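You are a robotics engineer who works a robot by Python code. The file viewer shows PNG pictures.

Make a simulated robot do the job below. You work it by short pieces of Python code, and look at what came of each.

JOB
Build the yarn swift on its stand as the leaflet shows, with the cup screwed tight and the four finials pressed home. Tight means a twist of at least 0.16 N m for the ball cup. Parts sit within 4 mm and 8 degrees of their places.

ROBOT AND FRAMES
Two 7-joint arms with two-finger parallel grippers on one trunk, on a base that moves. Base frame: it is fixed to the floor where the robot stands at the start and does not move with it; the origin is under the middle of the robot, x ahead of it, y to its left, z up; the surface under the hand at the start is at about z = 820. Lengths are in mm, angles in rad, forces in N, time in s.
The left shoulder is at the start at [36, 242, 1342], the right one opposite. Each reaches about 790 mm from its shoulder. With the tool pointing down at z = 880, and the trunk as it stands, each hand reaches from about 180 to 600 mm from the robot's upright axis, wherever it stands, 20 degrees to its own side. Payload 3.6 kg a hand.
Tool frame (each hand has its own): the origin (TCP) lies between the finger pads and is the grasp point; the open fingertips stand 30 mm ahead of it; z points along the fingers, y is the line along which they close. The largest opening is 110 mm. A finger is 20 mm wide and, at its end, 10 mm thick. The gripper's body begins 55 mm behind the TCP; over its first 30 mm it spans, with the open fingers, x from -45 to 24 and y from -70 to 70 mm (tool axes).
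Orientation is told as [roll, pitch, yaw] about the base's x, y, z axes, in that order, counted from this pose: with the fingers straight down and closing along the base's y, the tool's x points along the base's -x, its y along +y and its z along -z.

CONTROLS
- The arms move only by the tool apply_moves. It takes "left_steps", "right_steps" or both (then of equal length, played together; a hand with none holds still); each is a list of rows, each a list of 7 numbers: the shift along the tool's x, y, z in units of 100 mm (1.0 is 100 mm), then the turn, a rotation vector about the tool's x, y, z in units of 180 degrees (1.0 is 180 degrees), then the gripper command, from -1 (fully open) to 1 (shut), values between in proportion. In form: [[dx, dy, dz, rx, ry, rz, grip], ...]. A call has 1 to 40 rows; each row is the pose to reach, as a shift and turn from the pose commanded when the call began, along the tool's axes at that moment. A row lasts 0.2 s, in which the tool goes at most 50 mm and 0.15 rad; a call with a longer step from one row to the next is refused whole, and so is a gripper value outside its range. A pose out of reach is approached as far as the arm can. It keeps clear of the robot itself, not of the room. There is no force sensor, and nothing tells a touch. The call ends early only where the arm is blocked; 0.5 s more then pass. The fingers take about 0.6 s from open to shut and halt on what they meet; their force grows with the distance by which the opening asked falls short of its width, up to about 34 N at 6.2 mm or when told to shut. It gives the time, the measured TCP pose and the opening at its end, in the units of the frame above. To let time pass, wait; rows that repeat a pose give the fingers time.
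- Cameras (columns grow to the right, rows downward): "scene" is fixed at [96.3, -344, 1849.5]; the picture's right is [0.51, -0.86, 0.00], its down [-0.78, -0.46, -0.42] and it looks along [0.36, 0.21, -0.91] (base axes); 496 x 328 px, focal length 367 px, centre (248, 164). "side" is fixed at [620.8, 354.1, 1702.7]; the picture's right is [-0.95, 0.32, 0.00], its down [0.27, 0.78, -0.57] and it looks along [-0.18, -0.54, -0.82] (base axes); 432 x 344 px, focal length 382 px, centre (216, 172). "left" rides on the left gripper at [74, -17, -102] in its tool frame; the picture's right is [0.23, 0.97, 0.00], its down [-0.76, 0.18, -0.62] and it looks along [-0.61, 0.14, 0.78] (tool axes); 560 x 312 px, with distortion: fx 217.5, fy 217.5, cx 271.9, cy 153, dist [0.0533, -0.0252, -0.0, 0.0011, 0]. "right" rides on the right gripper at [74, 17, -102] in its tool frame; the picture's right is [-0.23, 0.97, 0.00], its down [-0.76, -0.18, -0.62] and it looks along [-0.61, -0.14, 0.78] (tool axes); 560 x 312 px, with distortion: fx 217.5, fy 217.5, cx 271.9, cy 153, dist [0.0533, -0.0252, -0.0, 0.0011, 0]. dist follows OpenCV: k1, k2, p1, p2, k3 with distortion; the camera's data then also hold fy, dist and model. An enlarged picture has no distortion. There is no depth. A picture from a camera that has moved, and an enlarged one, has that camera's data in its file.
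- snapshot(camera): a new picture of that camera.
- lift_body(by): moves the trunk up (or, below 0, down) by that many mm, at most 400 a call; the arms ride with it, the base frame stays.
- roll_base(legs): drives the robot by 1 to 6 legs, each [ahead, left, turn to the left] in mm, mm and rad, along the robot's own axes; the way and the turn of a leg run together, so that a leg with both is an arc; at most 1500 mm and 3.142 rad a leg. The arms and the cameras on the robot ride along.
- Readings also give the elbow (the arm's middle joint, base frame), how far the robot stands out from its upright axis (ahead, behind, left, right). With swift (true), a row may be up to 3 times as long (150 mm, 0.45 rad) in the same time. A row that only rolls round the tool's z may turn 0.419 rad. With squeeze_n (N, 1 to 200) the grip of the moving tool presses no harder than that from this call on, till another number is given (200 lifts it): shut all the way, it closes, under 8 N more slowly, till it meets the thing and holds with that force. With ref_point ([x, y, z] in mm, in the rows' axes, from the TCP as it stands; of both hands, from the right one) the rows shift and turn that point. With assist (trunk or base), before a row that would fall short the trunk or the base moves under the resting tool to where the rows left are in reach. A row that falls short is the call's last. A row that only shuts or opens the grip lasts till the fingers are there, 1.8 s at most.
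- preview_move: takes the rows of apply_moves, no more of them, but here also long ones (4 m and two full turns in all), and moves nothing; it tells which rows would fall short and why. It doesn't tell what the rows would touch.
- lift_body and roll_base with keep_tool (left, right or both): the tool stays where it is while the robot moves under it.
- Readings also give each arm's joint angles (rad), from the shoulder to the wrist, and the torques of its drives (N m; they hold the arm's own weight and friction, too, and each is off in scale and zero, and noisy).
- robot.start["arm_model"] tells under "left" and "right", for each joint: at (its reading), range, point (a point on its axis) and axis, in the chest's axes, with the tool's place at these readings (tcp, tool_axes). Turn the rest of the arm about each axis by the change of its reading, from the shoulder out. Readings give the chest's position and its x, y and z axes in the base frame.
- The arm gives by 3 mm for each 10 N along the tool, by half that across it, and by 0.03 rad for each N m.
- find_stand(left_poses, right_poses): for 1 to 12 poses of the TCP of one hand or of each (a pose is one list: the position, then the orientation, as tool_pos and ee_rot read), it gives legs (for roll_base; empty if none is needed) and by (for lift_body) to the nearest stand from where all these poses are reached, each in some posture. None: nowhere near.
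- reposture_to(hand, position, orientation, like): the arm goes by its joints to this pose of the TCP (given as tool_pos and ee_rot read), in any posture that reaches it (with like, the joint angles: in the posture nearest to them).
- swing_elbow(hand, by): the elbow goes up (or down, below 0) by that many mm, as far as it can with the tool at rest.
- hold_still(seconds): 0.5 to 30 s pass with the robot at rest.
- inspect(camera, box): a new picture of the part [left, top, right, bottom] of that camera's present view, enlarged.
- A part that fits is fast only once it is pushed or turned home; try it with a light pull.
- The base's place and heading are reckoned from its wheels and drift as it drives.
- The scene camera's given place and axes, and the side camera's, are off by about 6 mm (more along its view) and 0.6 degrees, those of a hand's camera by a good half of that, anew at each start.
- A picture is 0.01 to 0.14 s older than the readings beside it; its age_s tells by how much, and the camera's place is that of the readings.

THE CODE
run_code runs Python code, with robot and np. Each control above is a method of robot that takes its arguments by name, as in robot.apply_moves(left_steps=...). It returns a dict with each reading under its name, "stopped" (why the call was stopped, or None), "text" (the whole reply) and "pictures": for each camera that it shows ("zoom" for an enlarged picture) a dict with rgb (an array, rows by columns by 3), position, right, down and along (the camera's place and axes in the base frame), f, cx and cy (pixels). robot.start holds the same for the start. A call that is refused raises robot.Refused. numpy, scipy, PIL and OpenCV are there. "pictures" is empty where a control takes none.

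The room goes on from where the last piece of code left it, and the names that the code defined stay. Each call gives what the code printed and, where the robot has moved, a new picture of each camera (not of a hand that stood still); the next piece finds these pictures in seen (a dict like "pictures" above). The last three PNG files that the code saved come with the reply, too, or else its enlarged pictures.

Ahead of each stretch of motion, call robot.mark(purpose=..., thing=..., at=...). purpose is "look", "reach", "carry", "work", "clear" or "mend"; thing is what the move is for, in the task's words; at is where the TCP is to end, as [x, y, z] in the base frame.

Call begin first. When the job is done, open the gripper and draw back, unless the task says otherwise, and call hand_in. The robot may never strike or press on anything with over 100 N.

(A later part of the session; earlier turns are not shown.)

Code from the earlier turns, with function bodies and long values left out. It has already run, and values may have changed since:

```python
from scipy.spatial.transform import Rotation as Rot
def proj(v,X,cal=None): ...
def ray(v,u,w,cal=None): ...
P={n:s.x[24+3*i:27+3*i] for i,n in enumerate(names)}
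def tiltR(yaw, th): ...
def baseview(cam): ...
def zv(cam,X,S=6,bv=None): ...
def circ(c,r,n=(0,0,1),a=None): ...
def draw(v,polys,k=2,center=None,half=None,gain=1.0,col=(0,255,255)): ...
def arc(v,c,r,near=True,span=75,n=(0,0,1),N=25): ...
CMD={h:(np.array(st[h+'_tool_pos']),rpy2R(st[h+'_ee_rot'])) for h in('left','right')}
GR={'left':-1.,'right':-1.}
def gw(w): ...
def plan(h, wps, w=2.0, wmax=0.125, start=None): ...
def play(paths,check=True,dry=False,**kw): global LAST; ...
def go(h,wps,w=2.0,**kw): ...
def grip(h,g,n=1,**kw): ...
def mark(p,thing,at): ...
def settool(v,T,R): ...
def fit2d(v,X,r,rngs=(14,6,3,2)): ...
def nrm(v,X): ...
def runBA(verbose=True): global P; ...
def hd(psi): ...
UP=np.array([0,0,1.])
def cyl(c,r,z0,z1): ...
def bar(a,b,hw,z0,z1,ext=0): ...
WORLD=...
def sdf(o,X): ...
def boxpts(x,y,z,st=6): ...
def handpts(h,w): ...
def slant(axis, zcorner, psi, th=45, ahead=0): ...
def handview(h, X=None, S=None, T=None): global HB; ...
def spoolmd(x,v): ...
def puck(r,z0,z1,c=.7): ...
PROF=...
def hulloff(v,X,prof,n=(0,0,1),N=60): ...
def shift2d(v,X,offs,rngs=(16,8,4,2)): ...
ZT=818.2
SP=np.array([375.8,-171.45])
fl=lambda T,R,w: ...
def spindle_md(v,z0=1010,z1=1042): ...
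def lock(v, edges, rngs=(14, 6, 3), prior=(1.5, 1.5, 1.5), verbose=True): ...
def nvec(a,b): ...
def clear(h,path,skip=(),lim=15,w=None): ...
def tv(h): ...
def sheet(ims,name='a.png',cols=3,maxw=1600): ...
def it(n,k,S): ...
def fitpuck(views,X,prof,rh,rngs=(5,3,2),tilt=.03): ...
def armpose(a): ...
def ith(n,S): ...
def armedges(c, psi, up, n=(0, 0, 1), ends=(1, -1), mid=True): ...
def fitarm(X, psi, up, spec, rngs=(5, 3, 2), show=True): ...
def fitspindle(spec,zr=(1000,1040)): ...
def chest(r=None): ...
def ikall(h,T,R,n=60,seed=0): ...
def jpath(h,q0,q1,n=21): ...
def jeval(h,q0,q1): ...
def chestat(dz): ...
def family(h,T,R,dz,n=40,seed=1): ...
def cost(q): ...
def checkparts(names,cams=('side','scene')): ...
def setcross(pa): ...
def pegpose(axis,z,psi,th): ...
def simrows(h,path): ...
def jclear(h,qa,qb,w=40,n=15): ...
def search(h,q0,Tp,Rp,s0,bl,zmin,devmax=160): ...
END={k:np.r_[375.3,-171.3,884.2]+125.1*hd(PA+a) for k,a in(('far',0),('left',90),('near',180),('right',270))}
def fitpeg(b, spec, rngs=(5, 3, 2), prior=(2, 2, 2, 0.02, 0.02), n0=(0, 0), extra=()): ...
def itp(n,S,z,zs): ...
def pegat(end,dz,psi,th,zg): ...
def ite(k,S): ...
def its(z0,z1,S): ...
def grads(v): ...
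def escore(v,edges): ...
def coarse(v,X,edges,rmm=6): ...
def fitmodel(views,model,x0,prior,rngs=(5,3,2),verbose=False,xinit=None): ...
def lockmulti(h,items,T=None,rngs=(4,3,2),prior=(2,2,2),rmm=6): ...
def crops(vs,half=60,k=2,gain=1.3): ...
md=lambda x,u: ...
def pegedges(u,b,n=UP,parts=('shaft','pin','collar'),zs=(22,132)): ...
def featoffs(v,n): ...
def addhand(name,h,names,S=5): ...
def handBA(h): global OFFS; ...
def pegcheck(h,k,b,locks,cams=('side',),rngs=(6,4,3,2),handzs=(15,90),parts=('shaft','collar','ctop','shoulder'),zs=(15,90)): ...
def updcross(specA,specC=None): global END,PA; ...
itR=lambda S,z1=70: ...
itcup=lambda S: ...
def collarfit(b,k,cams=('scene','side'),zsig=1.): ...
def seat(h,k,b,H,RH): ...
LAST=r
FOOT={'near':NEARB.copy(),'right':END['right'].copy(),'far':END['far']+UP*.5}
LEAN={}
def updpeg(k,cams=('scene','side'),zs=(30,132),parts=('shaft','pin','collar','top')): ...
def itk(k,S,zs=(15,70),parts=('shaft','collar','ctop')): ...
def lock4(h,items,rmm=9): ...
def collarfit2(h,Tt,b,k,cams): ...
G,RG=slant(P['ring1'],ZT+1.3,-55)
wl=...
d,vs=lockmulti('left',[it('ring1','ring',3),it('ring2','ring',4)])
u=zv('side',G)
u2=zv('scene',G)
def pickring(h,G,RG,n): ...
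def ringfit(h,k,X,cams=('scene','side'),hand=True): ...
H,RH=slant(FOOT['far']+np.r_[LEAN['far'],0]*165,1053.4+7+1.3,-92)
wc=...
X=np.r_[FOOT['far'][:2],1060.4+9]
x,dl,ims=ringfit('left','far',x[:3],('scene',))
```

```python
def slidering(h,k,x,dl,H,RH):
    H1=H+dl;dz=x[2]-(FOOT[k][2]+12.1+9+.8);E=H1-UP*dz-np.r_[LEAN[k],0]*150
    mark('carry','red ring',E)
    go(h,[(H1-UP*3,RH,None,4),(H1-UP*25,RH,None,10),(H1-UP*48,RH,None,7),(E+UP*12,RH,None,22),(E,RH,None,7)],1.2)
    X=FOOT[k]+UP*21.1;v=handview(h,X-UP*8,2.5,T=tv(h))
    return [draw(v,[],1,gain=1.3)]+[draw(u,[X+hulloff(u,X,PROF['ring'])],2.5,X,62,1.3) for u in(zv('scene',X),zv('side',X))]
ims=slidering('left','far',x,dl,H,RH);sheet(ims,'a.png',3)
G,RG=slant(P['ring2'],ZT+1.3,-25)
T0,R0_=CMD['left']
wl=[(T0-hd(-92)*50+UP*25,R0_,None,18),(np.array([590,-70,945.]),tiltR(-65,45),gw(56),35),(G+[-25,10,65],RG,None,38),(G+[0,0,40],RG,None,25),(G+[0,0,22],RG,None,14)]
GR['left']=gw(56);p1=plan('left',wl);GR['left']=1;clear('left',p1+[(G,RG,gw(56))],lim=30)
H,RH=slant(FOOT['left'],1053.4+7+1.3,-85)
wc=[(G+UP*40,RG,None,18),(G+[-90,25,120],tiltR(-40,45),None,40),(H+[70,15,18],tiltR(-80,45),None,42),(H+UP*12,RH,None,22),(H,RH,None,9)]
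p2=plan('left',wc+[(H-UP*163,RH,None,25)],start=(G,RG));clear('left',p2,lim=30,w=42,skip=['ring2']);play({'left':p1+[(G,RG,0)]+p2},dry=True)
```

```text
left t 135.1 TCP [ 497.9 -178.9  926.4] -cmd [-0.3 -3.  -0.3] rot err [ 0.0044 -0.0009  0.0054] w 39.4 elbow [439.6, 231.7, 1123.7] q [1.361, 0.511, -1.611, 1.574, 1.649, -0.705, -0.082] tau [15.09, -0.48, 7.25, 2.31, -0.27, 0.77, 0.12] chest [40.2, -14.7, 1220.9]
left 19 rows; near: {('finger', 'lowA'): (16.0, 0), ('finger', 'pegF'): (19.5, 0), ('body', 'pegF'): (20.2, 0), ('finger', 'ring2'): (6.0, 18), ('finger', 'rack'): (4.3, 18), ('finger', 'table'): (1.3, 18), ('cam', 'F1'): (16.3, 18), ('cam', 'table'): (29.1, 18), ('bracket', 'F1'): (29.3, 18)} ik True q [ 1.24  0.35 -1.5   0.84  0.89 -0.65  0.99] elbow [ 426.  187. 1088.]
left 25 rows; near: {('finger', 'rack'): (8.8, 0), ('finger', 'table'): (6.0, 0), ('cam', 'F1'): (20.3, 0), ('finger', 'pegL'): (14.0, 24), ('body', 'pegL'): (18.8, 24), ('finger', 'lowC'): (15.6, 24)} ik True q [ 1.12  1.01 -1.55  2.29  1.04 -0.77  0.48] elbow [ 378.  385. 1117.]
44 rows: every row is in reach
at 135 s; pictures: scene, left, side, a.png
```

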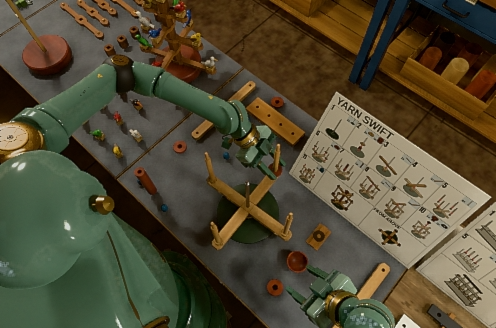

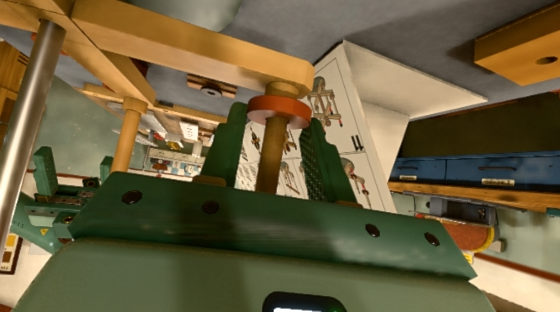

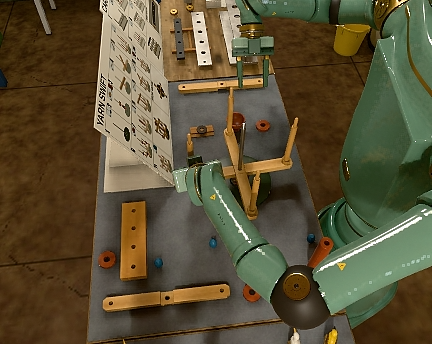

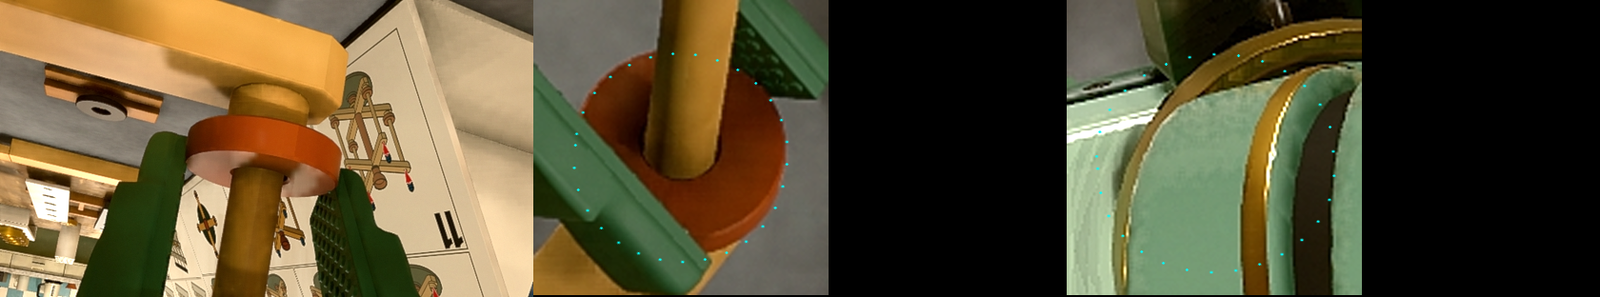

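```python
G,RG=slant(P['ring2'],ZT+1.3,-20)
wl=[(T0-hd(-92)*50+UP*25,R0_,None,18),(np.array([595,-70,945.]),tiltR(-65,45),gw(54),35),(G+[-25,10,65],RG,None,38),(G+[0,0,40],RG,None,25),(G+[0,0,22],RG,None,14)]
mark('clear','red ring',wl[0][0]);grip('left',gw(56))
clear('left',plan('left',wl)+[(G,RG,gw(54))],lim=20)
mark('reach','red ring',G);go('left',wl)
d,vs=lockmulti('left',[it('ring2','ring',3),ith('B2',4)])
ims=updpeg('far')+updpeg('left')
X=FOOT['far']+UP*21.1;u=zv('scene',X);u2=zv('side',G)
sheet([draw(w,w['edges'],1,gain=1.3) for w in vs]+[draw(u2,fl(CMD['left'][0]+d,CMD['left'][1],54)+[circ(P['ring2'],21)],1,gain=1.3),draw(u,[X+hulloff(u,X,PROF['ring'])],2.5,X,62,1.3)]+ims[2:],'a.png',3)
```

```text
left t 135.8 TCP [ 496.  -178.2  927.2] -cmd [-2.2 -2.3  0.5] rot err [ 0.0044 -0.0009  0.0034] w 56.1 elbow [439.6, 231.7, 1123.7] q [1.361, 0.51, -1.611, 1.576, 1.648, -0.705, -0.079] tau [14.69, 0.11, 7.17, 2.44, -0.27, 0.83, 0.11] chest [40.1, -14.6, 1220.9]
left 19 rows; near: {('finger', 'lowA'): (16.1, 0), ('finger', 'pegF'): (19.5, 1), ('finger', 'ring2'): (5.0, 18), ('finger', 'rack'): (7.2, 18), ('finger', 'table'): (1.3, 18)} ik True q [ 1.23  0.33 -1.49  0.83  0.82 -0.73  1.15] elbow [ 424.  180. 1086.]
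left t 139.8 TCP [741.7 -58.8 871.3] -cmd [-0.3 -2.4  1.5] rot err [ 0.0011 -0.001   0.0025] w 54.0 elbow [426.5, 189.5, 1095.8] q [1.25, 0.361, -1.457, 0.918, 0.833, -0.813, 1.169] tau [17.04, 0.33, 5.23, 1.75, -0.73, 0.53, 0.05] chest [39.7, -15.5, 1222.0]
  tool shift [ 0.47 -2.13 -0.12] raw [[0.5, 2.1, 0.1], [-0.9, 1.9, 0.3]]
peg foot [ 499.29 -187.53  885.08] lean [0.0025 0.0033]
peg foot [391.25 -46.49 885.01] lean [0.0008 0.0005]
at 140 s; pictures: scene, left, side, a.png
```

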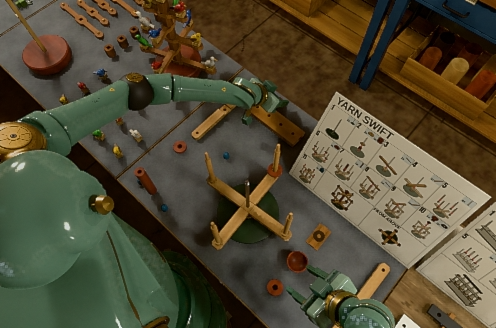

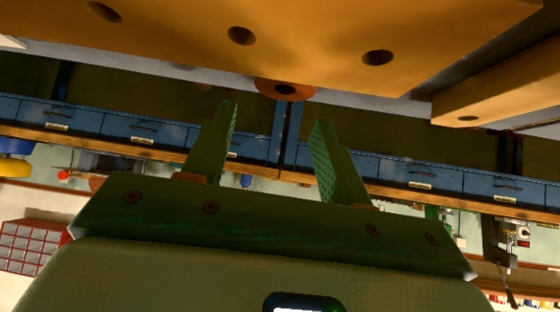

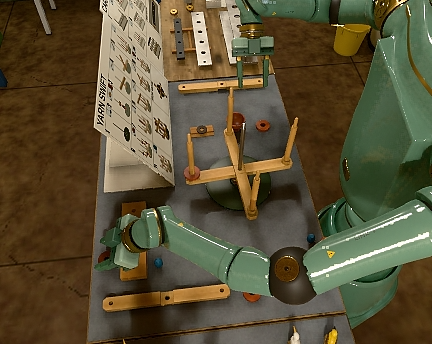

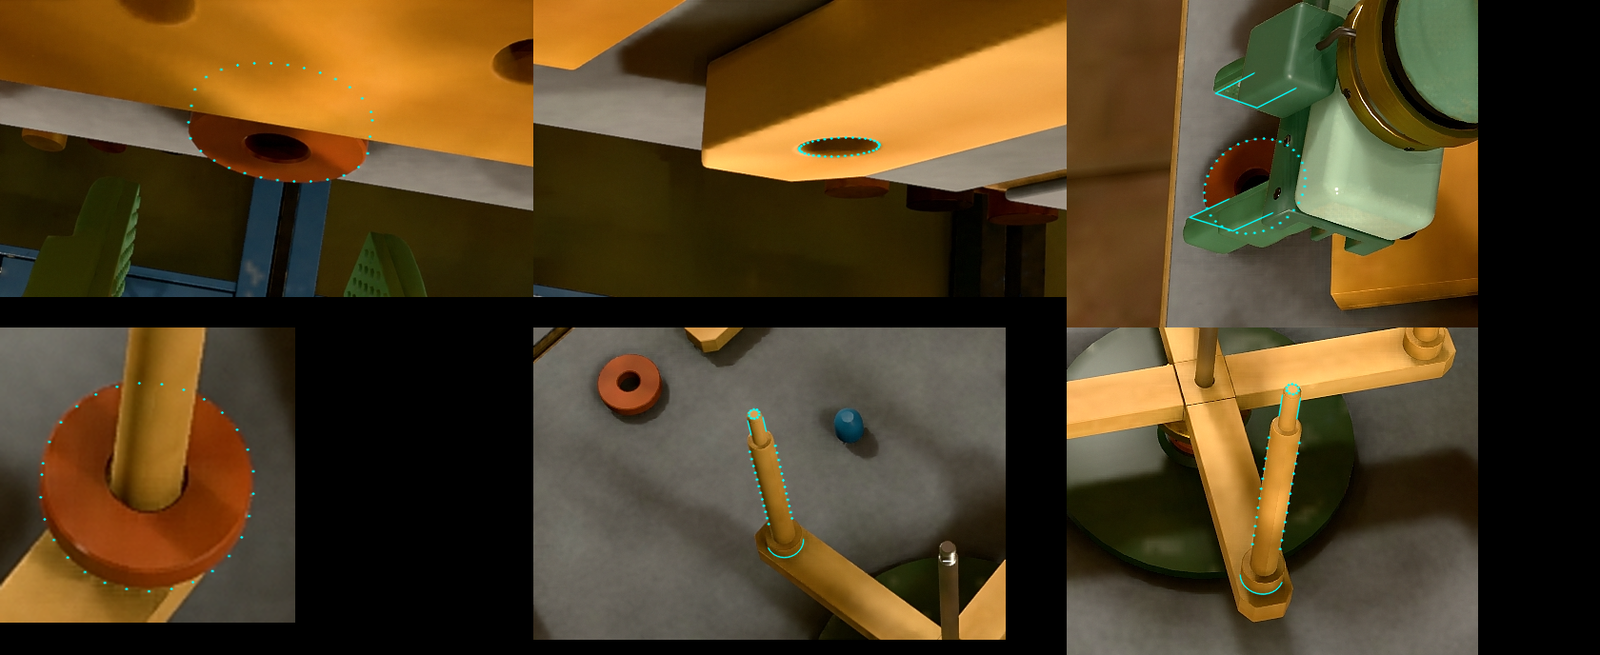

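```python
CMD['left']=(CMD['left'][0]+d,CMD['left'][1])
pickring('left',G,RG,'ring2')
H,RH=slant(FOOT['left']+np.r_[LEAN['left'],0]*165,1053.4+7+1.3,-85)
wc=[(G+UP*40,RG,None,18),(G+[-90,25,120],tiltR(-38,45),None,40),(H+[70,15,18],tiltR(-80,45),None,42),(H+UP*12,RH,None,22),(H,RH,None,9)]
mark('carry','red ring',H);go('left',wc)
x,dl,ims=ringfit('left','left',np.r_[FOOT['left'][:2]+[1.5,1],1069.6],('scene',));sheet(ims,'a.png',3)
```

```text
left t 141.1 TCP [739.8 -56.9 847.6] -cmd [-2.2 -0.5 -0.2] rot err [ 0.0001  0.0004 -0.0009] w 54.1 elbow [424.1, 182.3, 1085.4] q [1.215, 0.332, -1.461, 0.846, 0.794, -0.747, 1.152] tau [16.76, -0.37, 4.74, 1.75, -0.68, 0.48, 0.09] chest [39.5, -15.2, 1222.0]
left t 142.0 TCP [740.3 -57.3 847.9] -cmd [-1.7 -0.9  0.1] rot err [0.0011 0.0011 0.0018] w 40.2 elbow [424.3, 182.4, 1084.8] q [1.216, 0.33, -1.459, 0.843, 0.801, -0.747, 1.145] tau [18.0, -0.35, 4.92, 1.77, -0.54, 0.41, 0.04] chest [39.7, -15.4, 1222.0]
left t 146.2 TCP [ 389.5  -33.2 1090.8] -cmd [-0.6 -0.9  0.8] rot err [ 0.0044 -0.0003  0.0042] w 39.6 elbow [394.2, 388.4, 1207.3] q [1.599, 1.068, -1.445, 2.456, 1.621, -1.03, 0.609] tau [9.64, 0.45, 6.11, 0.53, -0.38, 0.63, 0.08] chest [39.8, -15.3, 1221.5]
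  tool shift [0.48 2.32 0.53] raw [[-0.9, -0.5, 0.5]]
ring - peg [0.63 0.39] z 1070.4 tilt [0.021 0.024]
at 146 s; pictures: scene, left, side, a.png
```

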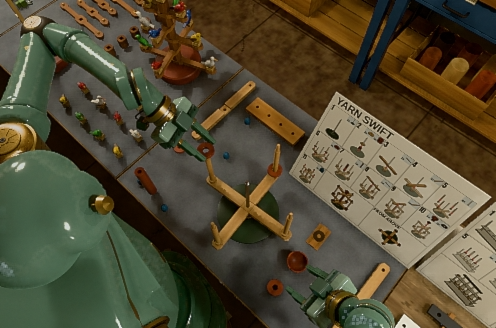

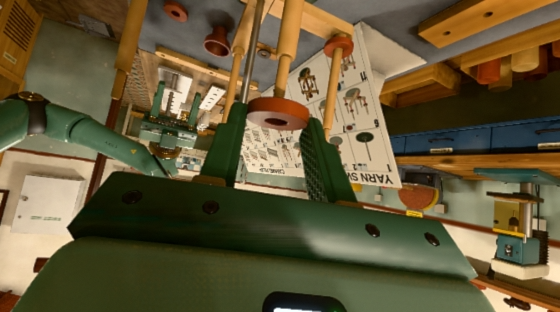

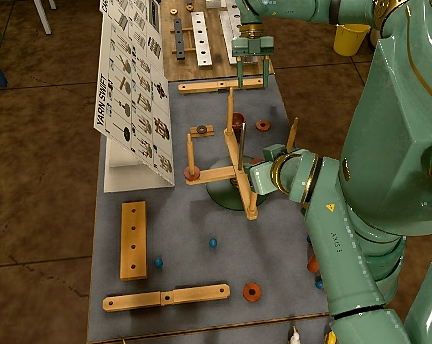

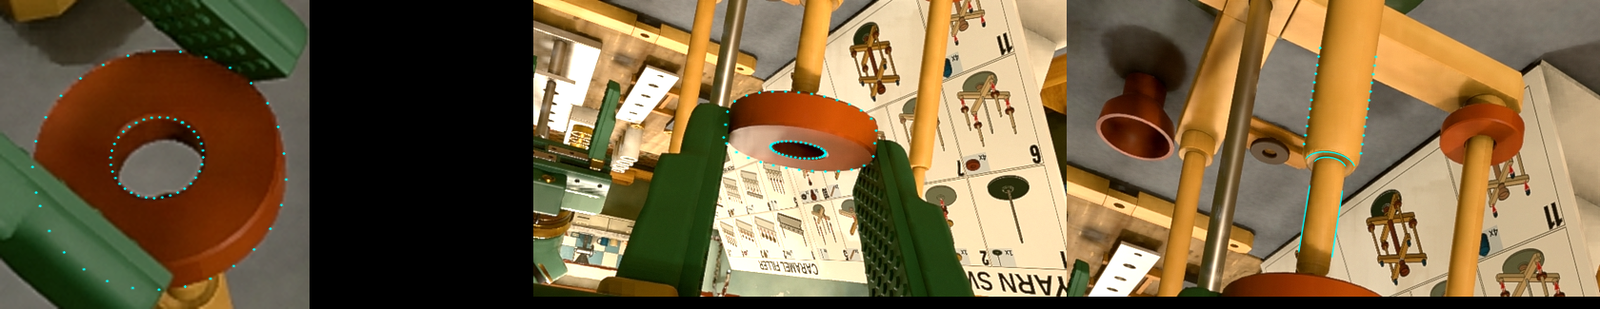

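```python
ims=slidering('left','left',x,dl,H,RH);sheet(ims,'a.png',3)
T0,R0_=CMD['left']
for psi in(-35,-45,-55):
    G,RG=slant(P['ring3'],ZT+1.3,psi);print(psi,end=' ');clear('left',[(G+[0,0,z],RG,gw(56)) for z in(70,35,0)],lim=30)
G,RG=slant(P['ring3'],ZT+1.3,-48)
wl=[(T0-hd(-85)*50+UP*15,R0_,None,18),(np.array([440,90,925.]),tiltR(-65,45),gw(56),30),(G+[0,0,45],RG,None,25),(G+[0,0,22],RG,None,14)]
GR['left']=gw(56);p1=plan('left',wl);GR['left']=1;clear('left',p1+[(G,RG,gw(56))],lim=30)
H,RH=slant(FOOT['near'],1053.4+7+1.3,-112)
wc=[(G+UP*40,RG,None,18),(np.array([440,70,1000.]),tiltR(-75,45),None,40),(np.array([385,0,1112.]),tiltR(-100,45),None,40),(H+[15,40,20],RH,None,40),(H+UP*12,RH,None,22),(H,RH,None,9)]
p2=plan('left',wc+[(H-UP*163,RH,None,25)],start=(G,RG));clear('left',p2,lim=30,w=42,skip=['ring3']);play({'left':p1+[(G,RG,0)]+p2},dry=True)
```

```text
left t 149.5 TCP [386.6 -32.6 927.6] -cmd [-2.8  0.2  1.1] rot err [ 0.0044 -0.0003  0.0032] w 39.6 elbow [381.5, 384.4, 1125.4] q [1.154, 1.012, -1.593, 2.292, 1.005, -0.754, 0.518] tau [9.35, 1.66, 5.52, 3.5, -0.36, 0.81, 0.04] chest [39.5, -15.2, 1222.0]
-35 left 3 rows; near: {('finger', 'ring3'): (6.3, 2), ('finger', 'table'): (1.3, 2), ('body', 'bird1'): (17.5, 2), ('wrist', 'sleeve'): (23.0, 2), ('cam', 'F4'): (24.6, 2), ('cam', 'table'): (29.1, 2)} ik True q [ 0.62  1.29 -1.42  2.28  0.1  -0.93  1.67] elbow [ 296.  459. 1123.]
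-45 left 3 rows; near: {('finger', 'ring3'): (6.4, 2), ('cam', 'bird0'): (10.8, 2), ('finger', 'armB'): (28.1, 2), ('finger', 'table'): (1.3, 2), ('body', 'bird1'): (20.0, 2), ('cam', 'table'): (29.1, 2), ('bracket', 'bird0'): (23.8, 2)} ik True q [ 0.67  1.35 -1.45  2.23  0.08 -0.68  1.46] elbow [ 294.  466. 1139.]
-55 left 3 rows; near: {('finger', 'ring3'): (6.5, 2), ('cam', 'bird0'): (-6.8, 2), ('bracket', 'bird0'): (6.2, 2), ('finger', 'armB'): (21.7, 2), ('finger', 'table'): (1.3, 2), ('body', 'bird1'): (26.4, 2), ('flange', 'bird1'): (23.6, 2), ('cam', 'bird1'): (20.8, 2), ('cam', 'table'): (29.1, 2), ('bracket', 'bird1'): (25.3, 2)} ik True q [ 0.76  1.38 -1.51  2.17  0.16 -0.44  1.17] elbow [ 295.  469. 1151.]
left 14 rows; near: {('finger', 'lowC'): (19.4, 0), ('finger', 'pegL'): (20.3, 0), ('body', 'pegL'): (22.5, 0), ('finger', 'ring3'): (6.4, 13), ('cam', 'bird0'): (4.4, 13), ('finger', 'table'): (1.3, 13), ('bracket', 'bird0'): (17.4, 13), ('finger', 'armB'): (26.3, 13), ('body', 'bird1'): (21.7, 13), ('flange', 'bird1'): (29.2, 13), ('cam', 'table'): (29.1, 13)} ik True q [ 0.73  1.36 -1.51  2.22  0.08 -0.6   1.41] elbow [ 296.  467. 1144.]
left 26 rows; near: {('finger', 'armB'): (27.3, 0), ('finger', 'table'): (6.1, 0), ('body', 'bird1'): (25.2, 0), ('cam', 'bird0'): (4.5, 0), ('bracket', 'bird0'): (17.5, 0), ('finger', 'pegL'): (29.7, 10), ('finger', 'pegN'): (14.0, 25), ('body', 'pegN'): (18.8, 25), ('wrist', 'pegL'): (14.8, 25), ('finger', 'lowA'): (14.2, 25)} ik True q [ 1.08  0.55 -1.57  2.22  1.19 -0.99  0.33] elbow [ 406.  255. 1060.]
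40 rows: every row is in reach
at 149 s; pictures: scene, left, side, a.png
```

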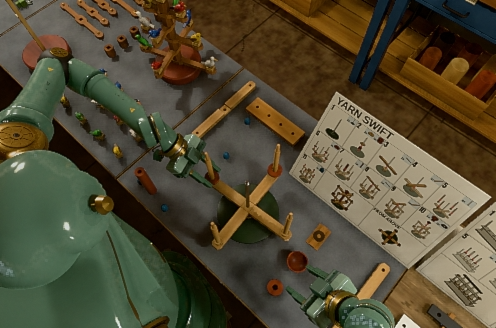

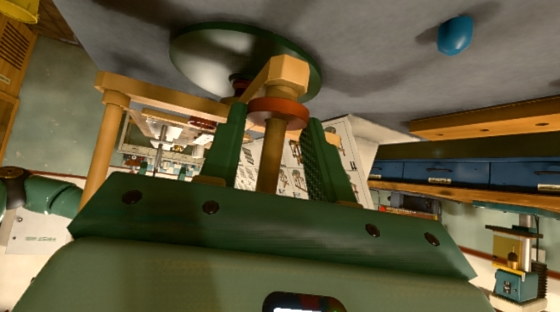

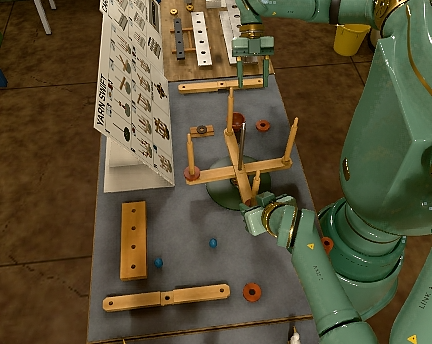

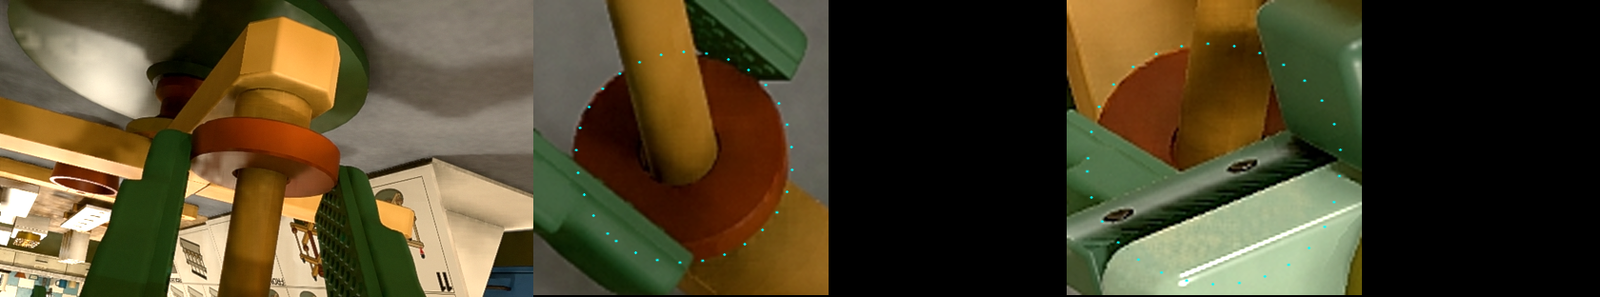

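```python
G,RG=slant(P['ring3'],ZT+1.3,-38)
wl=[(T0-hd(-85)*50+UP*15,R0_,None,18),(np.array([445,90,925.]),tiltR(-58,45),gw(56),30),(G+[0,0,45],RG,None,25),(G+[0,0,22],RG,None,14)]
mark('clear','red ring',wl[0][0]);grip('left',gw(56))
clear('left',plan('left',wl)+[(G,RG,gw(56))],lim=25)
mark('reach','red ring',G);go('left',wl)
d,vs=lockmulti('left',[it('ring3','ring',3),ith('B1',4),it('F2','finial',4),it('F1','finial',5)])
ims=updpeg('near')+updpeg('left',('scene',))
sheet(crops(vs,110,1.3)+[i[10:296,80:366] for i in ims],'a.png',5)
```

```text
left t 150.0 TCP [388.  -33.7 927.2] -cmd [-1.4 -0.9  0.7] rot err [0.0044 0.0004 0.0035] w 56.5 elbow [379.4, 383.9, 1120.1] q [1.157, 1.012, -1.593, 2.292, 1.009, -0.754, 0.518] tau [8.89, 1.82, 5.72, 3.67, -0.42, 0.71, 0.08] chest [39.5, -15.2, 1222.0]
left 15 rows; near: {('finger', 'lowC'): (19.4, 0), ('finger', 'pegL'): (20.4, 1), ('body', 'pegL'): (22.6, 0), ('finger', 'ring3'): (6.3, 14), ('finger', 'table'): (1.3, 14), ('body', 'bird1'): (17.3, 14)} ik True q [ 0.69  1.31 -1.49  2.27  0.07 -0.86  1.64] elbow [ 299.  461. 1131.]
left t 153.2 TCP [441.1 132.8 871.4] -cmd [-0.8  0.4  1.6] rot err [-0.002   0.0008 -0.0019] w 56.5 elbow [295.3, 469.1, 1142.9] q [0.689, 1.356, -1.44, 2.337, 0.155, -0.881, 1.593] tau [4.57, 6.18, 4.37, 4.3, -0.71, 0.27, 0.06] chest [39.5, -15.2, 1222.0]
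  tool shift [-1.22  1.42  0.04] raw [[-0.2, -0.8, 0.5], [-0.1, -0.4, 0.5], [-0.1, -0.1, 0.3], [-0.4, -0.6, -0.1]]
peg foot [ 251.32 -154.62  885.08] lean [0.0015 0.0028]
peg foot [390.37 -47.08 884.93] lean [0.0059 0.0065]
at 153 s; pictures: scene, left, side, a.png
```

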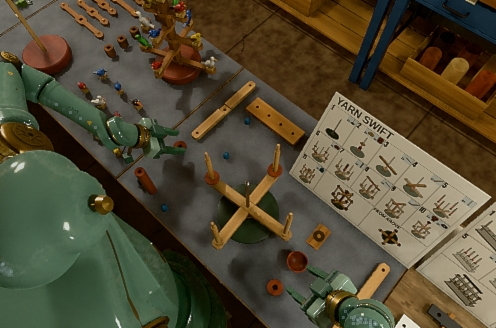

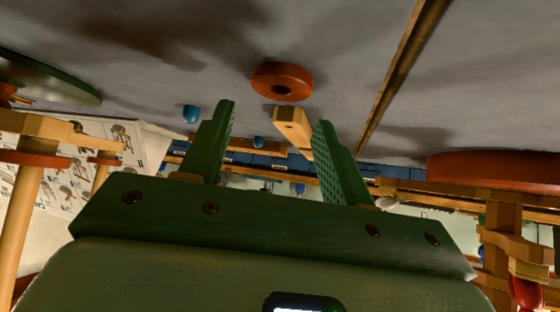

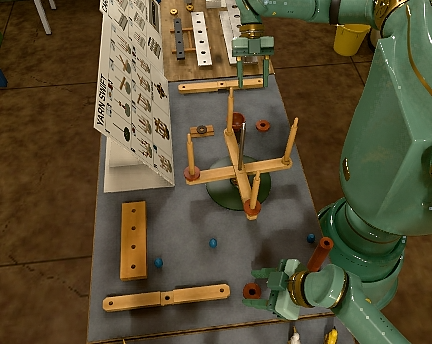

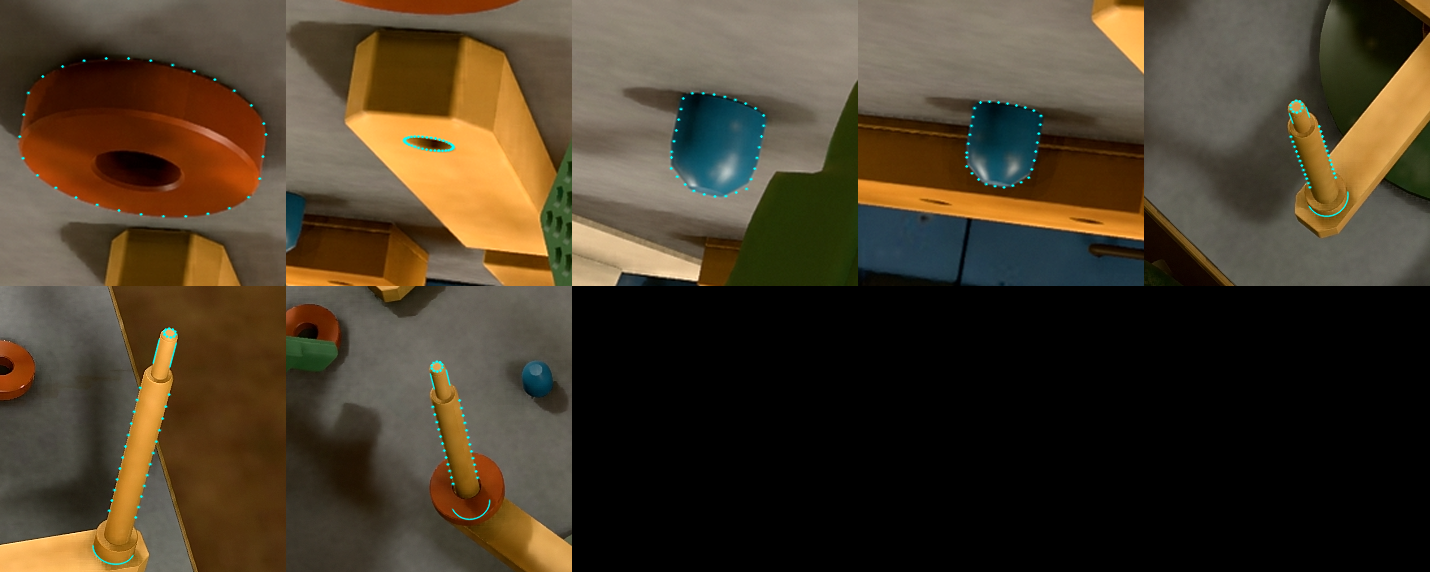

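```python
CMD['left']=(CMD['left'][0]+[-.2,.6,0],CMD['left'][1])
H,RH=slant(FOOT['near']+np.r_[LEAN['near'],0]*165,1053.4+7+1.3,-103)
wc=[(G+UP*40,RG,None,18),(np.array([445,75,1000.]),tiltR(-70,45),None,40),(np.array([375,15,1115.]),tiltR(-98,45),None,40),(H+[15,40,20],RH,None,40),(H+UP*12,RH,None,22),(H,RH,None,9)]
G4,R4=slant(P['ring4'],ZT+1.3,75)
wr=[(G4+[3,-8,55],R4,gw(56),25),(G4+UP*22,R4,None,14)]
p2=plan('left',wc+[(H-UP*163,RH,None,25)],start=(G,RG));clear('left',p2,lim=30,w=42,skip=['ring3']);pr=plan('right',wr);clear('right',pr+[(G4,R4,gw(56))],lim=30)
play({'left':[(G,RG,0)]+p2,'right':pr},dry=True)
pickring('left',G,RG,'ring3')
pl_=plan('left',wc);pr=[(CMD['right'][0],CMD['right'][1],GR['right'])]*(len(pl_)-len(pr))+pr
mark('carry','red ring',H);play({'left':pl_,'right':pr},squeeze_n=20)
x,dl,ims=ringfit('left','near',np.r_[FOOT['near'][:2]+[1,1],1069.8],('scene',));sheet(ims,'a.png',3)
```

```text
left 27 rows; near: {('finger', 'table'): (6.1, 0), ('body', 'bird1'): (20.6, 0), ('cam', 'bird0'): (27.7, 0), ('finger', 'pegN'): (13.9, 26), ('body', 'pegN'): (19.2, 23), ('finger', 'lowA'): (14.2, 26)} ik False q [ 1.11  0.54 -1.64  2.28  0.96 -1.02  0.66] elbow [ 409.  252. 1064.]
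right 9 rows; near: {('finger', 'cup'): (14.3, 8), ('finger', 'ring4'): (6.8, 8), ('finger', 'table'): (1.3, 8), ('cam', 'armD'): (20.0, 8), ('cam', 'table'): (29.1, 8)} ik True q [ 0.01  0.68 -0.06  1.89  2.04 -1.86 -0.8 ] elbow [ -91. -433.  976.]
28 rows: left hand would fall short: row 15, 16, 17 (row 15: joint 4 at its end (1 is at the shoulder); short by 20.0 mm and 0.0 rad; another posture of the arm reaches the last pose; with assist the robot looks for a place from which the rows are in reach)
left t 154.3 TCP [440.8 132.  848.5] -cmd [-1.1 -0.4  0.7] rot err [-0.0032  0.0017 -0.0033] w 56.5 elbow [300.5, 459.7, 1129.4] q [0.649, 1.314, -1.443, 2.272, 0.082, -0.855, 1.621] tau [4.68, 6.79, 4.32, 4.49, -0.7, 0.21, 0.09] chest [39.5, -15.2, 1222.0]
left t 155.5 TCP [440.6 131.7 848.3] -cmd [-1.3 -0.7  0.5] rot err [ 0.0003  0.0015 -0.0015] w 40.9 elbow [296.0, 462.2, 1128.9] q [0.648, 1.311, -1.443, 2.272, 0.082, -0.86, 1.621] tau [4.75, 7.09, 4.17, 3.98, -0.7, 0.2, 0.12] chest [39.3, -15.2, 1222.0]
Traceback (most recent call last):
  File "code88", line 10, in <module>
    mark('carry','red ring',H);play({'left':pl_,'right':pr},squeeze_n=20)
                               ~~~~^^^^^^^^^^^^^^^^^^^^^^^^^^^^^^^^^^^^^^
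  File "code14", line 36, in play
    if 'every row is in reach' not in t: raise RuntimeError(t)
                                         ^^^^^^^^^^^^^^^^^^^^^
RuntimeError: left hand would fall short: row 14, 15, 16 (row 14: joint 4 at its end (1 is at the shoulder); short by 30.0 mm and 0.017 rad; another posture of the arm reaches the last pose; with assist the robot looks for a place from which the rows are in reach)
at 155 s; pictures: scene, left, side
```

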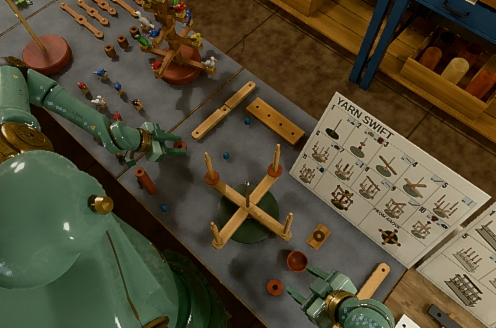

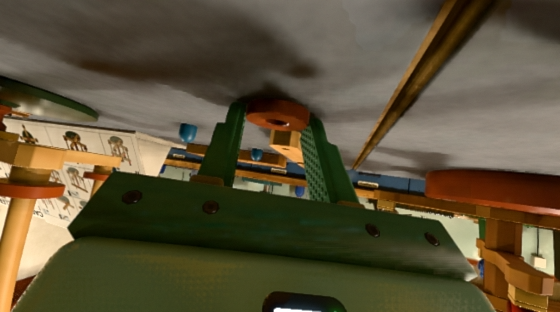

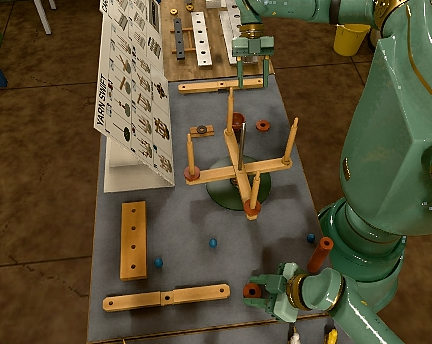

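```python
wc=[(G+UP*40,RG,None,18),(np.array([455,70,1000.]),tiltR(-70,45),None,40),(np.array([425,10,1118.]),tiltR(-90,45),None,40),(np.array([340,-85,1118.]),tiltR(-103,45),None,40),(H+[12,8,18],RH,None,35),(H+UP*10,RH,None,20),(H,RH,None,9)]
pl_=plan('left',wc);pr=plan('right',wr);pr=[(CMD['right'][0],CMD['right'][1],GR['right'])]*(len(pl_)-len(pr))+pr
clear('left',pl_+plan('left',[(H-UP*163,RH,None,25)],start=(H,RH)),lim=30,w=42)
mark('carry','red ring',H);play({'left':pl_,'right':pr},squeeze_n=20)
x,dl,ims=ringfit('left','near',np.r_[FOOT['near'][:2]+[1,1],1069.8],('scene',));sheet(ims,'a.png',3)
```

```text
left 29 rows; near: {('finger', 'table'): (6.2, 0), ('body', 'bird1'): (20.7, 0), ('cam', 'bird0'): (27.7, 0), ('finger', 'pegN'): (13.9, 28), ('body', 'pegN'): (19.2, 25), ('finger', 'lowA'): (14.2, 28)} ik True q [ 1.12  0.54 -1.65  2.28  0.95 -1.02  0.67] elbow [ 409.  252. 1065.]
left t 159.8 TCP [ 253.2 -142.4 1089.3] -cmd [-1.5 -2.  -0.7] rot err [0.0013 0.004  0.0014] w 40.9 elbow [451.5, 221.1, 1190.8] q [1.566, 0.49, -1.447, 2.45, 1.466, -1.194, 0.934] tau [10.5, -0.04, 6.07, 0.81, -0.66, 0.61, 0.06] chest [39.5, -15.3, 1222.2]
right t 159.8 TCP [ 229.8 -350.1  868.7] -cmd [ 0.7  1.8 -1.1] rot err [-0.0007 -0.0013  0.0016] w 56.2 elbow [-92.7, -445.9, 985.1] q [0.012, 0.735, -0.063, 1.953, 2.075, -1.845, -0.742] tau [6.14, 8.46, 4.04, 4.25, 0.82, 0.32, 0.05] chest [39.5, -15.3, 1222.2]
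  tool shift [1.29 1.37 0.27] raw [[-1.0, -0.3, 0.5]]
ring - peg [ 0.66 -1.18] z 1070.4 tilt [0.012 0.003]
at 160 s; pictures: scene, right, left, side, a.png
```

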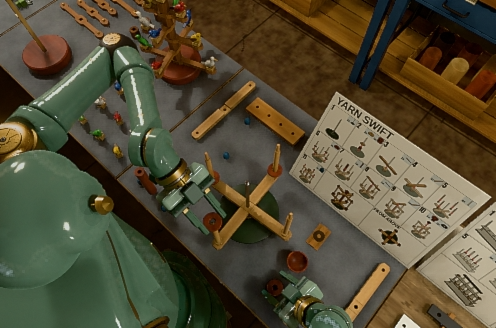

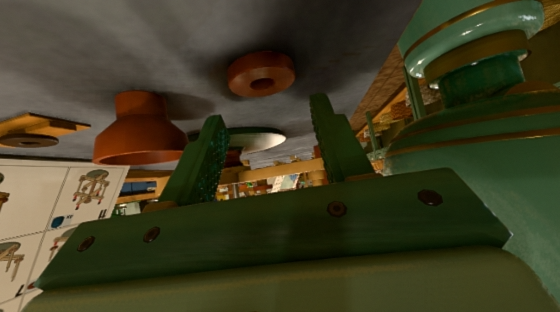

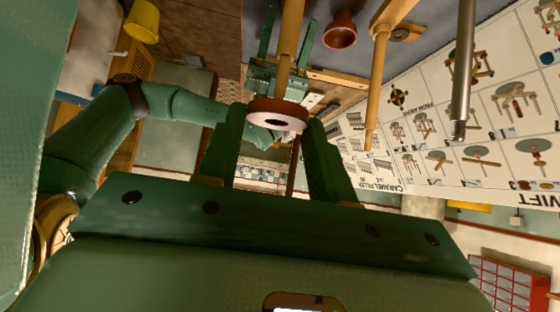

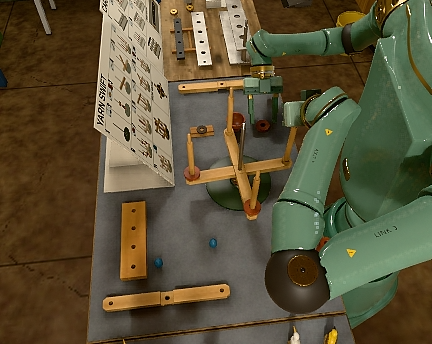

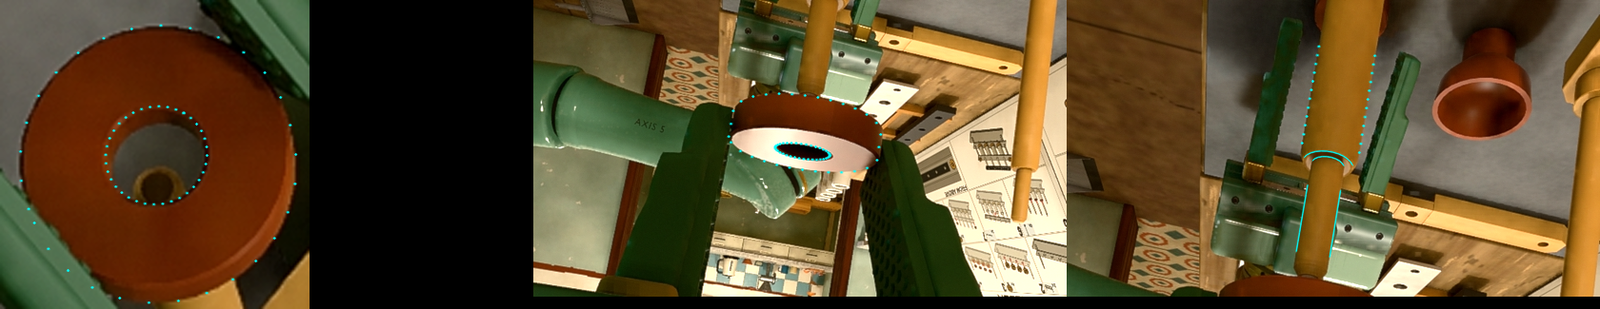

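```python
ims=slidering('left','near',x,dl,H,RH)
d,vs=lockmulti('right',[it('ring4','ring',3),it('washer','washer',3),(P['cup'],2.5,lambda v:[arc(v,P['cup'],28,True,80)])])
u=zv('side',G4)
sheet(ims+[draw(w,w['edges'],1,gain=1.5) for w in vs[:2]]+[draw(u,fl(CMD['right'][0]+d,CMD['right'][1],56)+[circ(P['ring4'],21)],1,gain=1.3)],'a.png',3)
```

```text
left t 162.9 TCP [ 253.1 -140.5  926.6] -cmd [-0.8 -0.9  0. ] rot err [-0.0008  0.0038  0.0022] w 40.9 elbow [412.6, 248.2, 1067.3] q [1.126, 0.538, -1.662, 2.286, 0.941, -1.016, 0.691] tau [9.16, -0.29, 5.55, 4.48, -0.51, 0.58, 0.13] chest [39.4, -15.2, 1222.2]
  tool shift [ 1.28  0.85 -1.58] raw [[-0.5, 0.7, 0.9], [0.2, 0.3, 1.3], [0.3, -0.0, 1.3]]
at 171 s; pictures: scene, left, side, a.png
```

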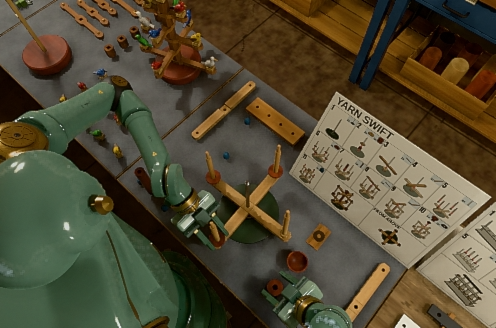

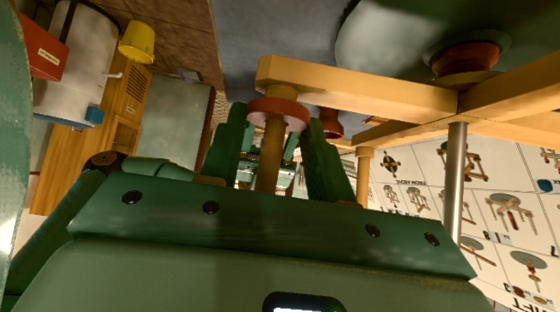

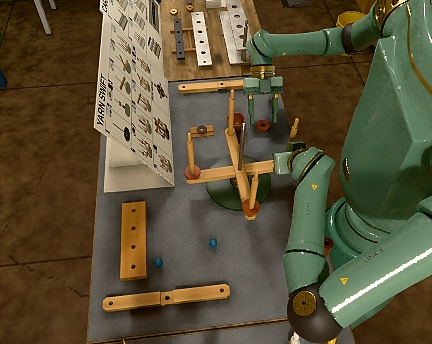

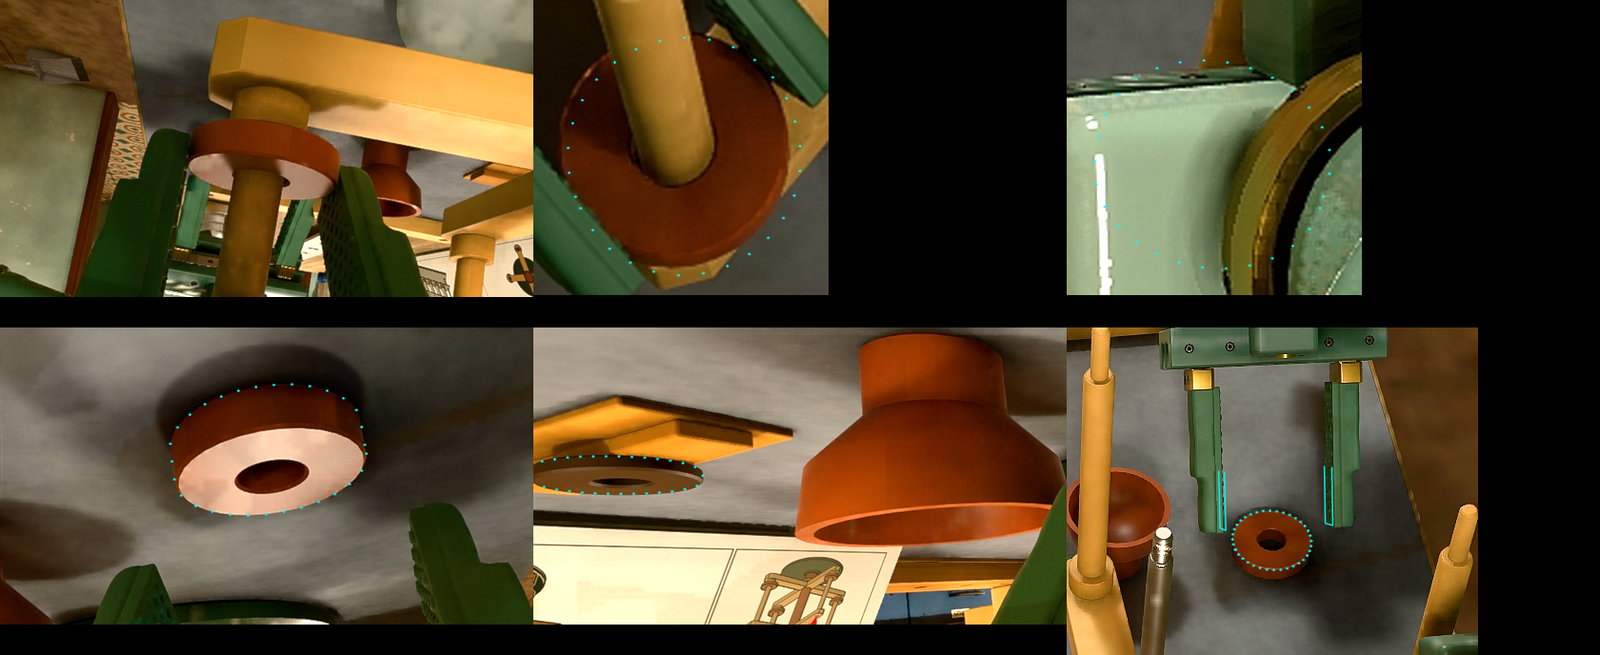

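```python
ims=updpeg('right')+updpeg('far',zs=(50,132),parts=('shaft','pin','top'))+updpeg('left',zs=(50,132),parts=('shaft','pin','top'))+updpeg('near',zs=(100,135),parts=('shaft','pin','top'))
u=zv('side',np.r_[SP,880],4);v=handview('left',np.r_[SP,875],2.5,T=tv('left'))
sheet([i[10:316,80:386] for i in ims],'a.png',4);sheet([draw(u,[],1.8,gain=1.4),draw(v,[],1.5,gain=1.4)],'b.png',2)
```

```text
peg foot [ 356.96 -293.74  885.53] lean [0.043  0.0074]
peg foot [ 498.51 -190.23  884.98] lean [-0.0001  0.0017]
peg foot [392.96 -47.86 885.03] lean [-0.0277  0.0263]
peg foot [ 251.31 -152.12  885.44] lean [0.0051 0.0053]
at 172 s; pictures: a.png, b.png
```

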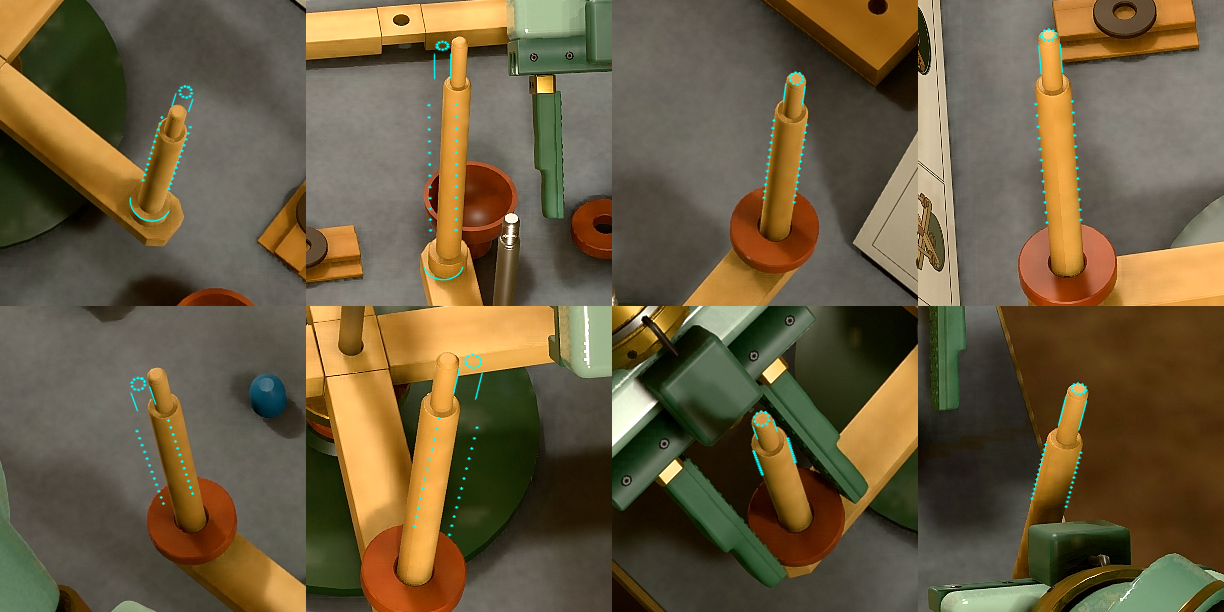

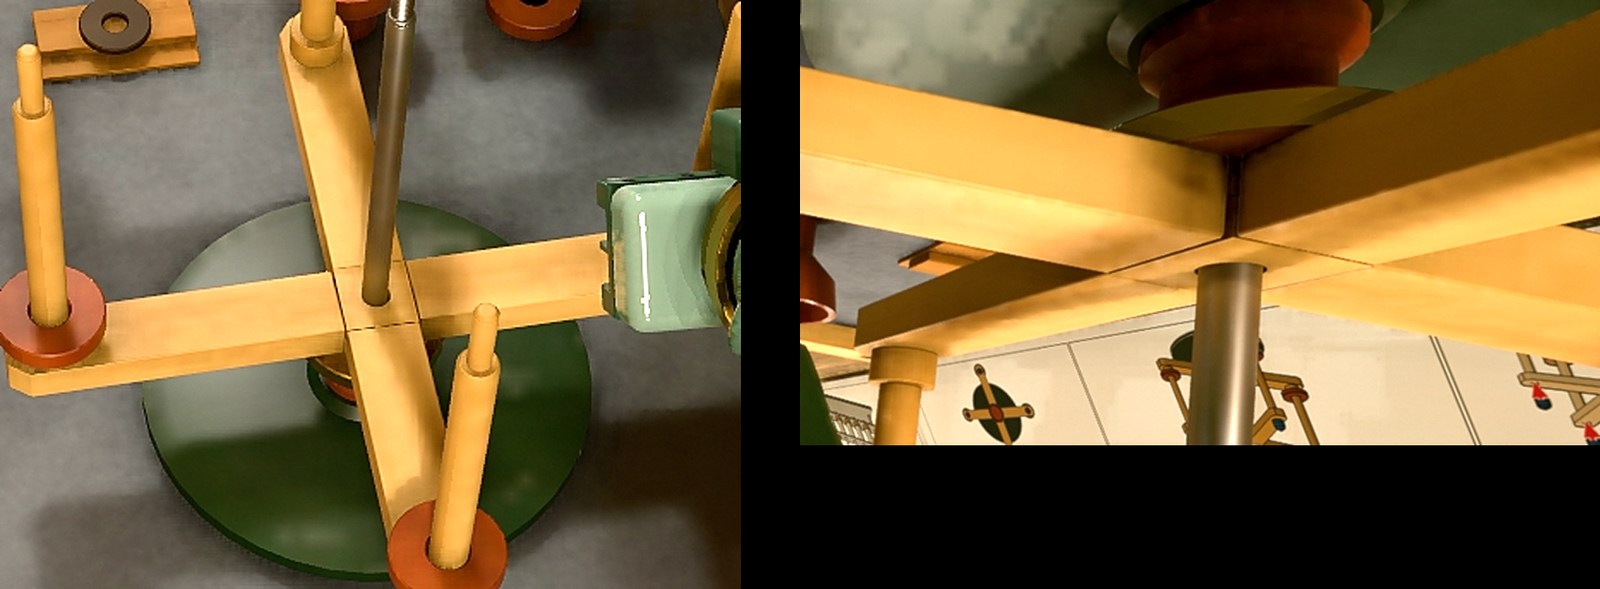

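```python
import time
ims=[];bs=baseview('scene');bd=baseview('side')
for i in range(4):
    row=[]
    for k in('right','left'):
        X=FOOT[k]*[1,1,0]+UP*1045
        for c,bv in(('scene',bs),('side',bd)):
            u=zv(c,X,6,bv);row.append(draw(u,[[X+UP*8.4]],2,X,45,1.2))
    ims+=row;time.sleep(.3)
sheet(ims,'a.png',8)
print(robot.snapshot(camera='scene')['text'][:200])
```

```text
taken
at 172 s; pictures: a.png
```

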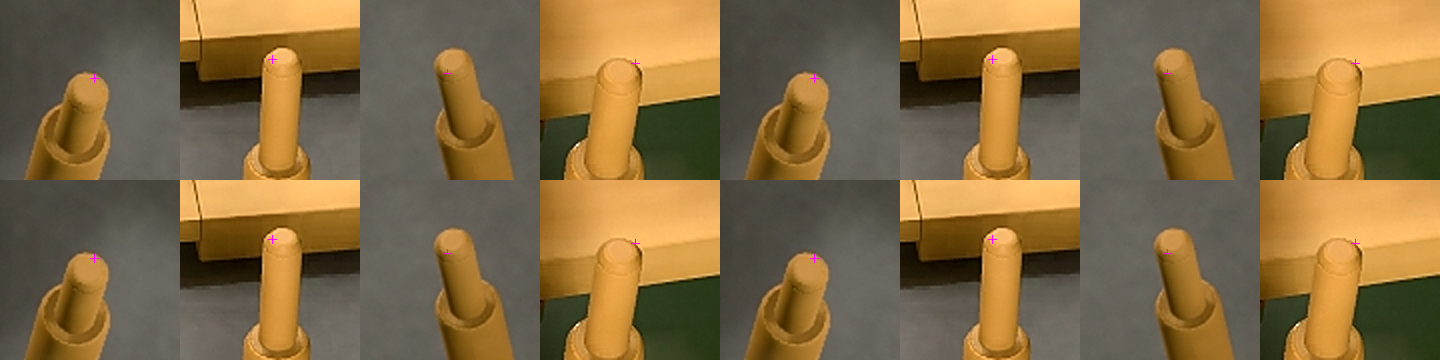

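```python
def updpeg(k,cams=('scene','side'),zs=(50,132),guess=None,parts=('shaft','pin','top','shoulder')):
    b=np.r_[(FOOT[k] if guess is None else guess)[:2],885.];rays=[]
    for c in cams:
        u=zv(c,b+UP*150);s=coarse(u,b+UP*160,pegedges(u,b,UP,('pin','top','shoulder','shaft'),(115,137)),7);rays.append(ray(u,*proj(u,b+UP*168.4+s)))
    tops=[C+d*(1053.4-C[2])/d[2] for C,d in rays];b[:2]=np.mean(tops,0)[:2]
    x,ims=fitpeg(b,[(c,parts,zs) for c in cams],(3,2,2),(2,2,.3,.01,.01));FOOT[k]=x[:3].copy();LEAN[k]=x[3:].copy()
    WORLD['peg'+k[0].upper()]=cyl(x[:3],7,884,1053);print('   ',k,'top',ptop(k).round(2));return [i[10:296,80:366] for i in ims]
def ptop(k): return FOOT[k]+np.r_[LEAN[k],1]*168.4
ims=updpeg('right')+updpeg('far')+updpeg('left')+updpeg('near',zs=(110,135));sheet(ims,'a.png',4)
```

```text
peg foot [ 354.24 -294.47  884.96] lean [0.0027 0.0042]
    right top [ 354.7  -293.76 1053.36]
peg foot [ 498.49 -190.18  884.87] lean [-0.0004  0.0009]
    far top [ 498.43 -190.02 1053.27]
peg foot [395.67 -47.76 884.89] lean [0.0017 0.0024]
    left top [ 395.96  -47.35 1053.29]
peg foot [ 251.44 -151.85  884.9 ] lean [0.0027 0.0014]
    near top [ 251.9  -151.61 1053.3 ]
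at 172 s; pictures: a.png
```

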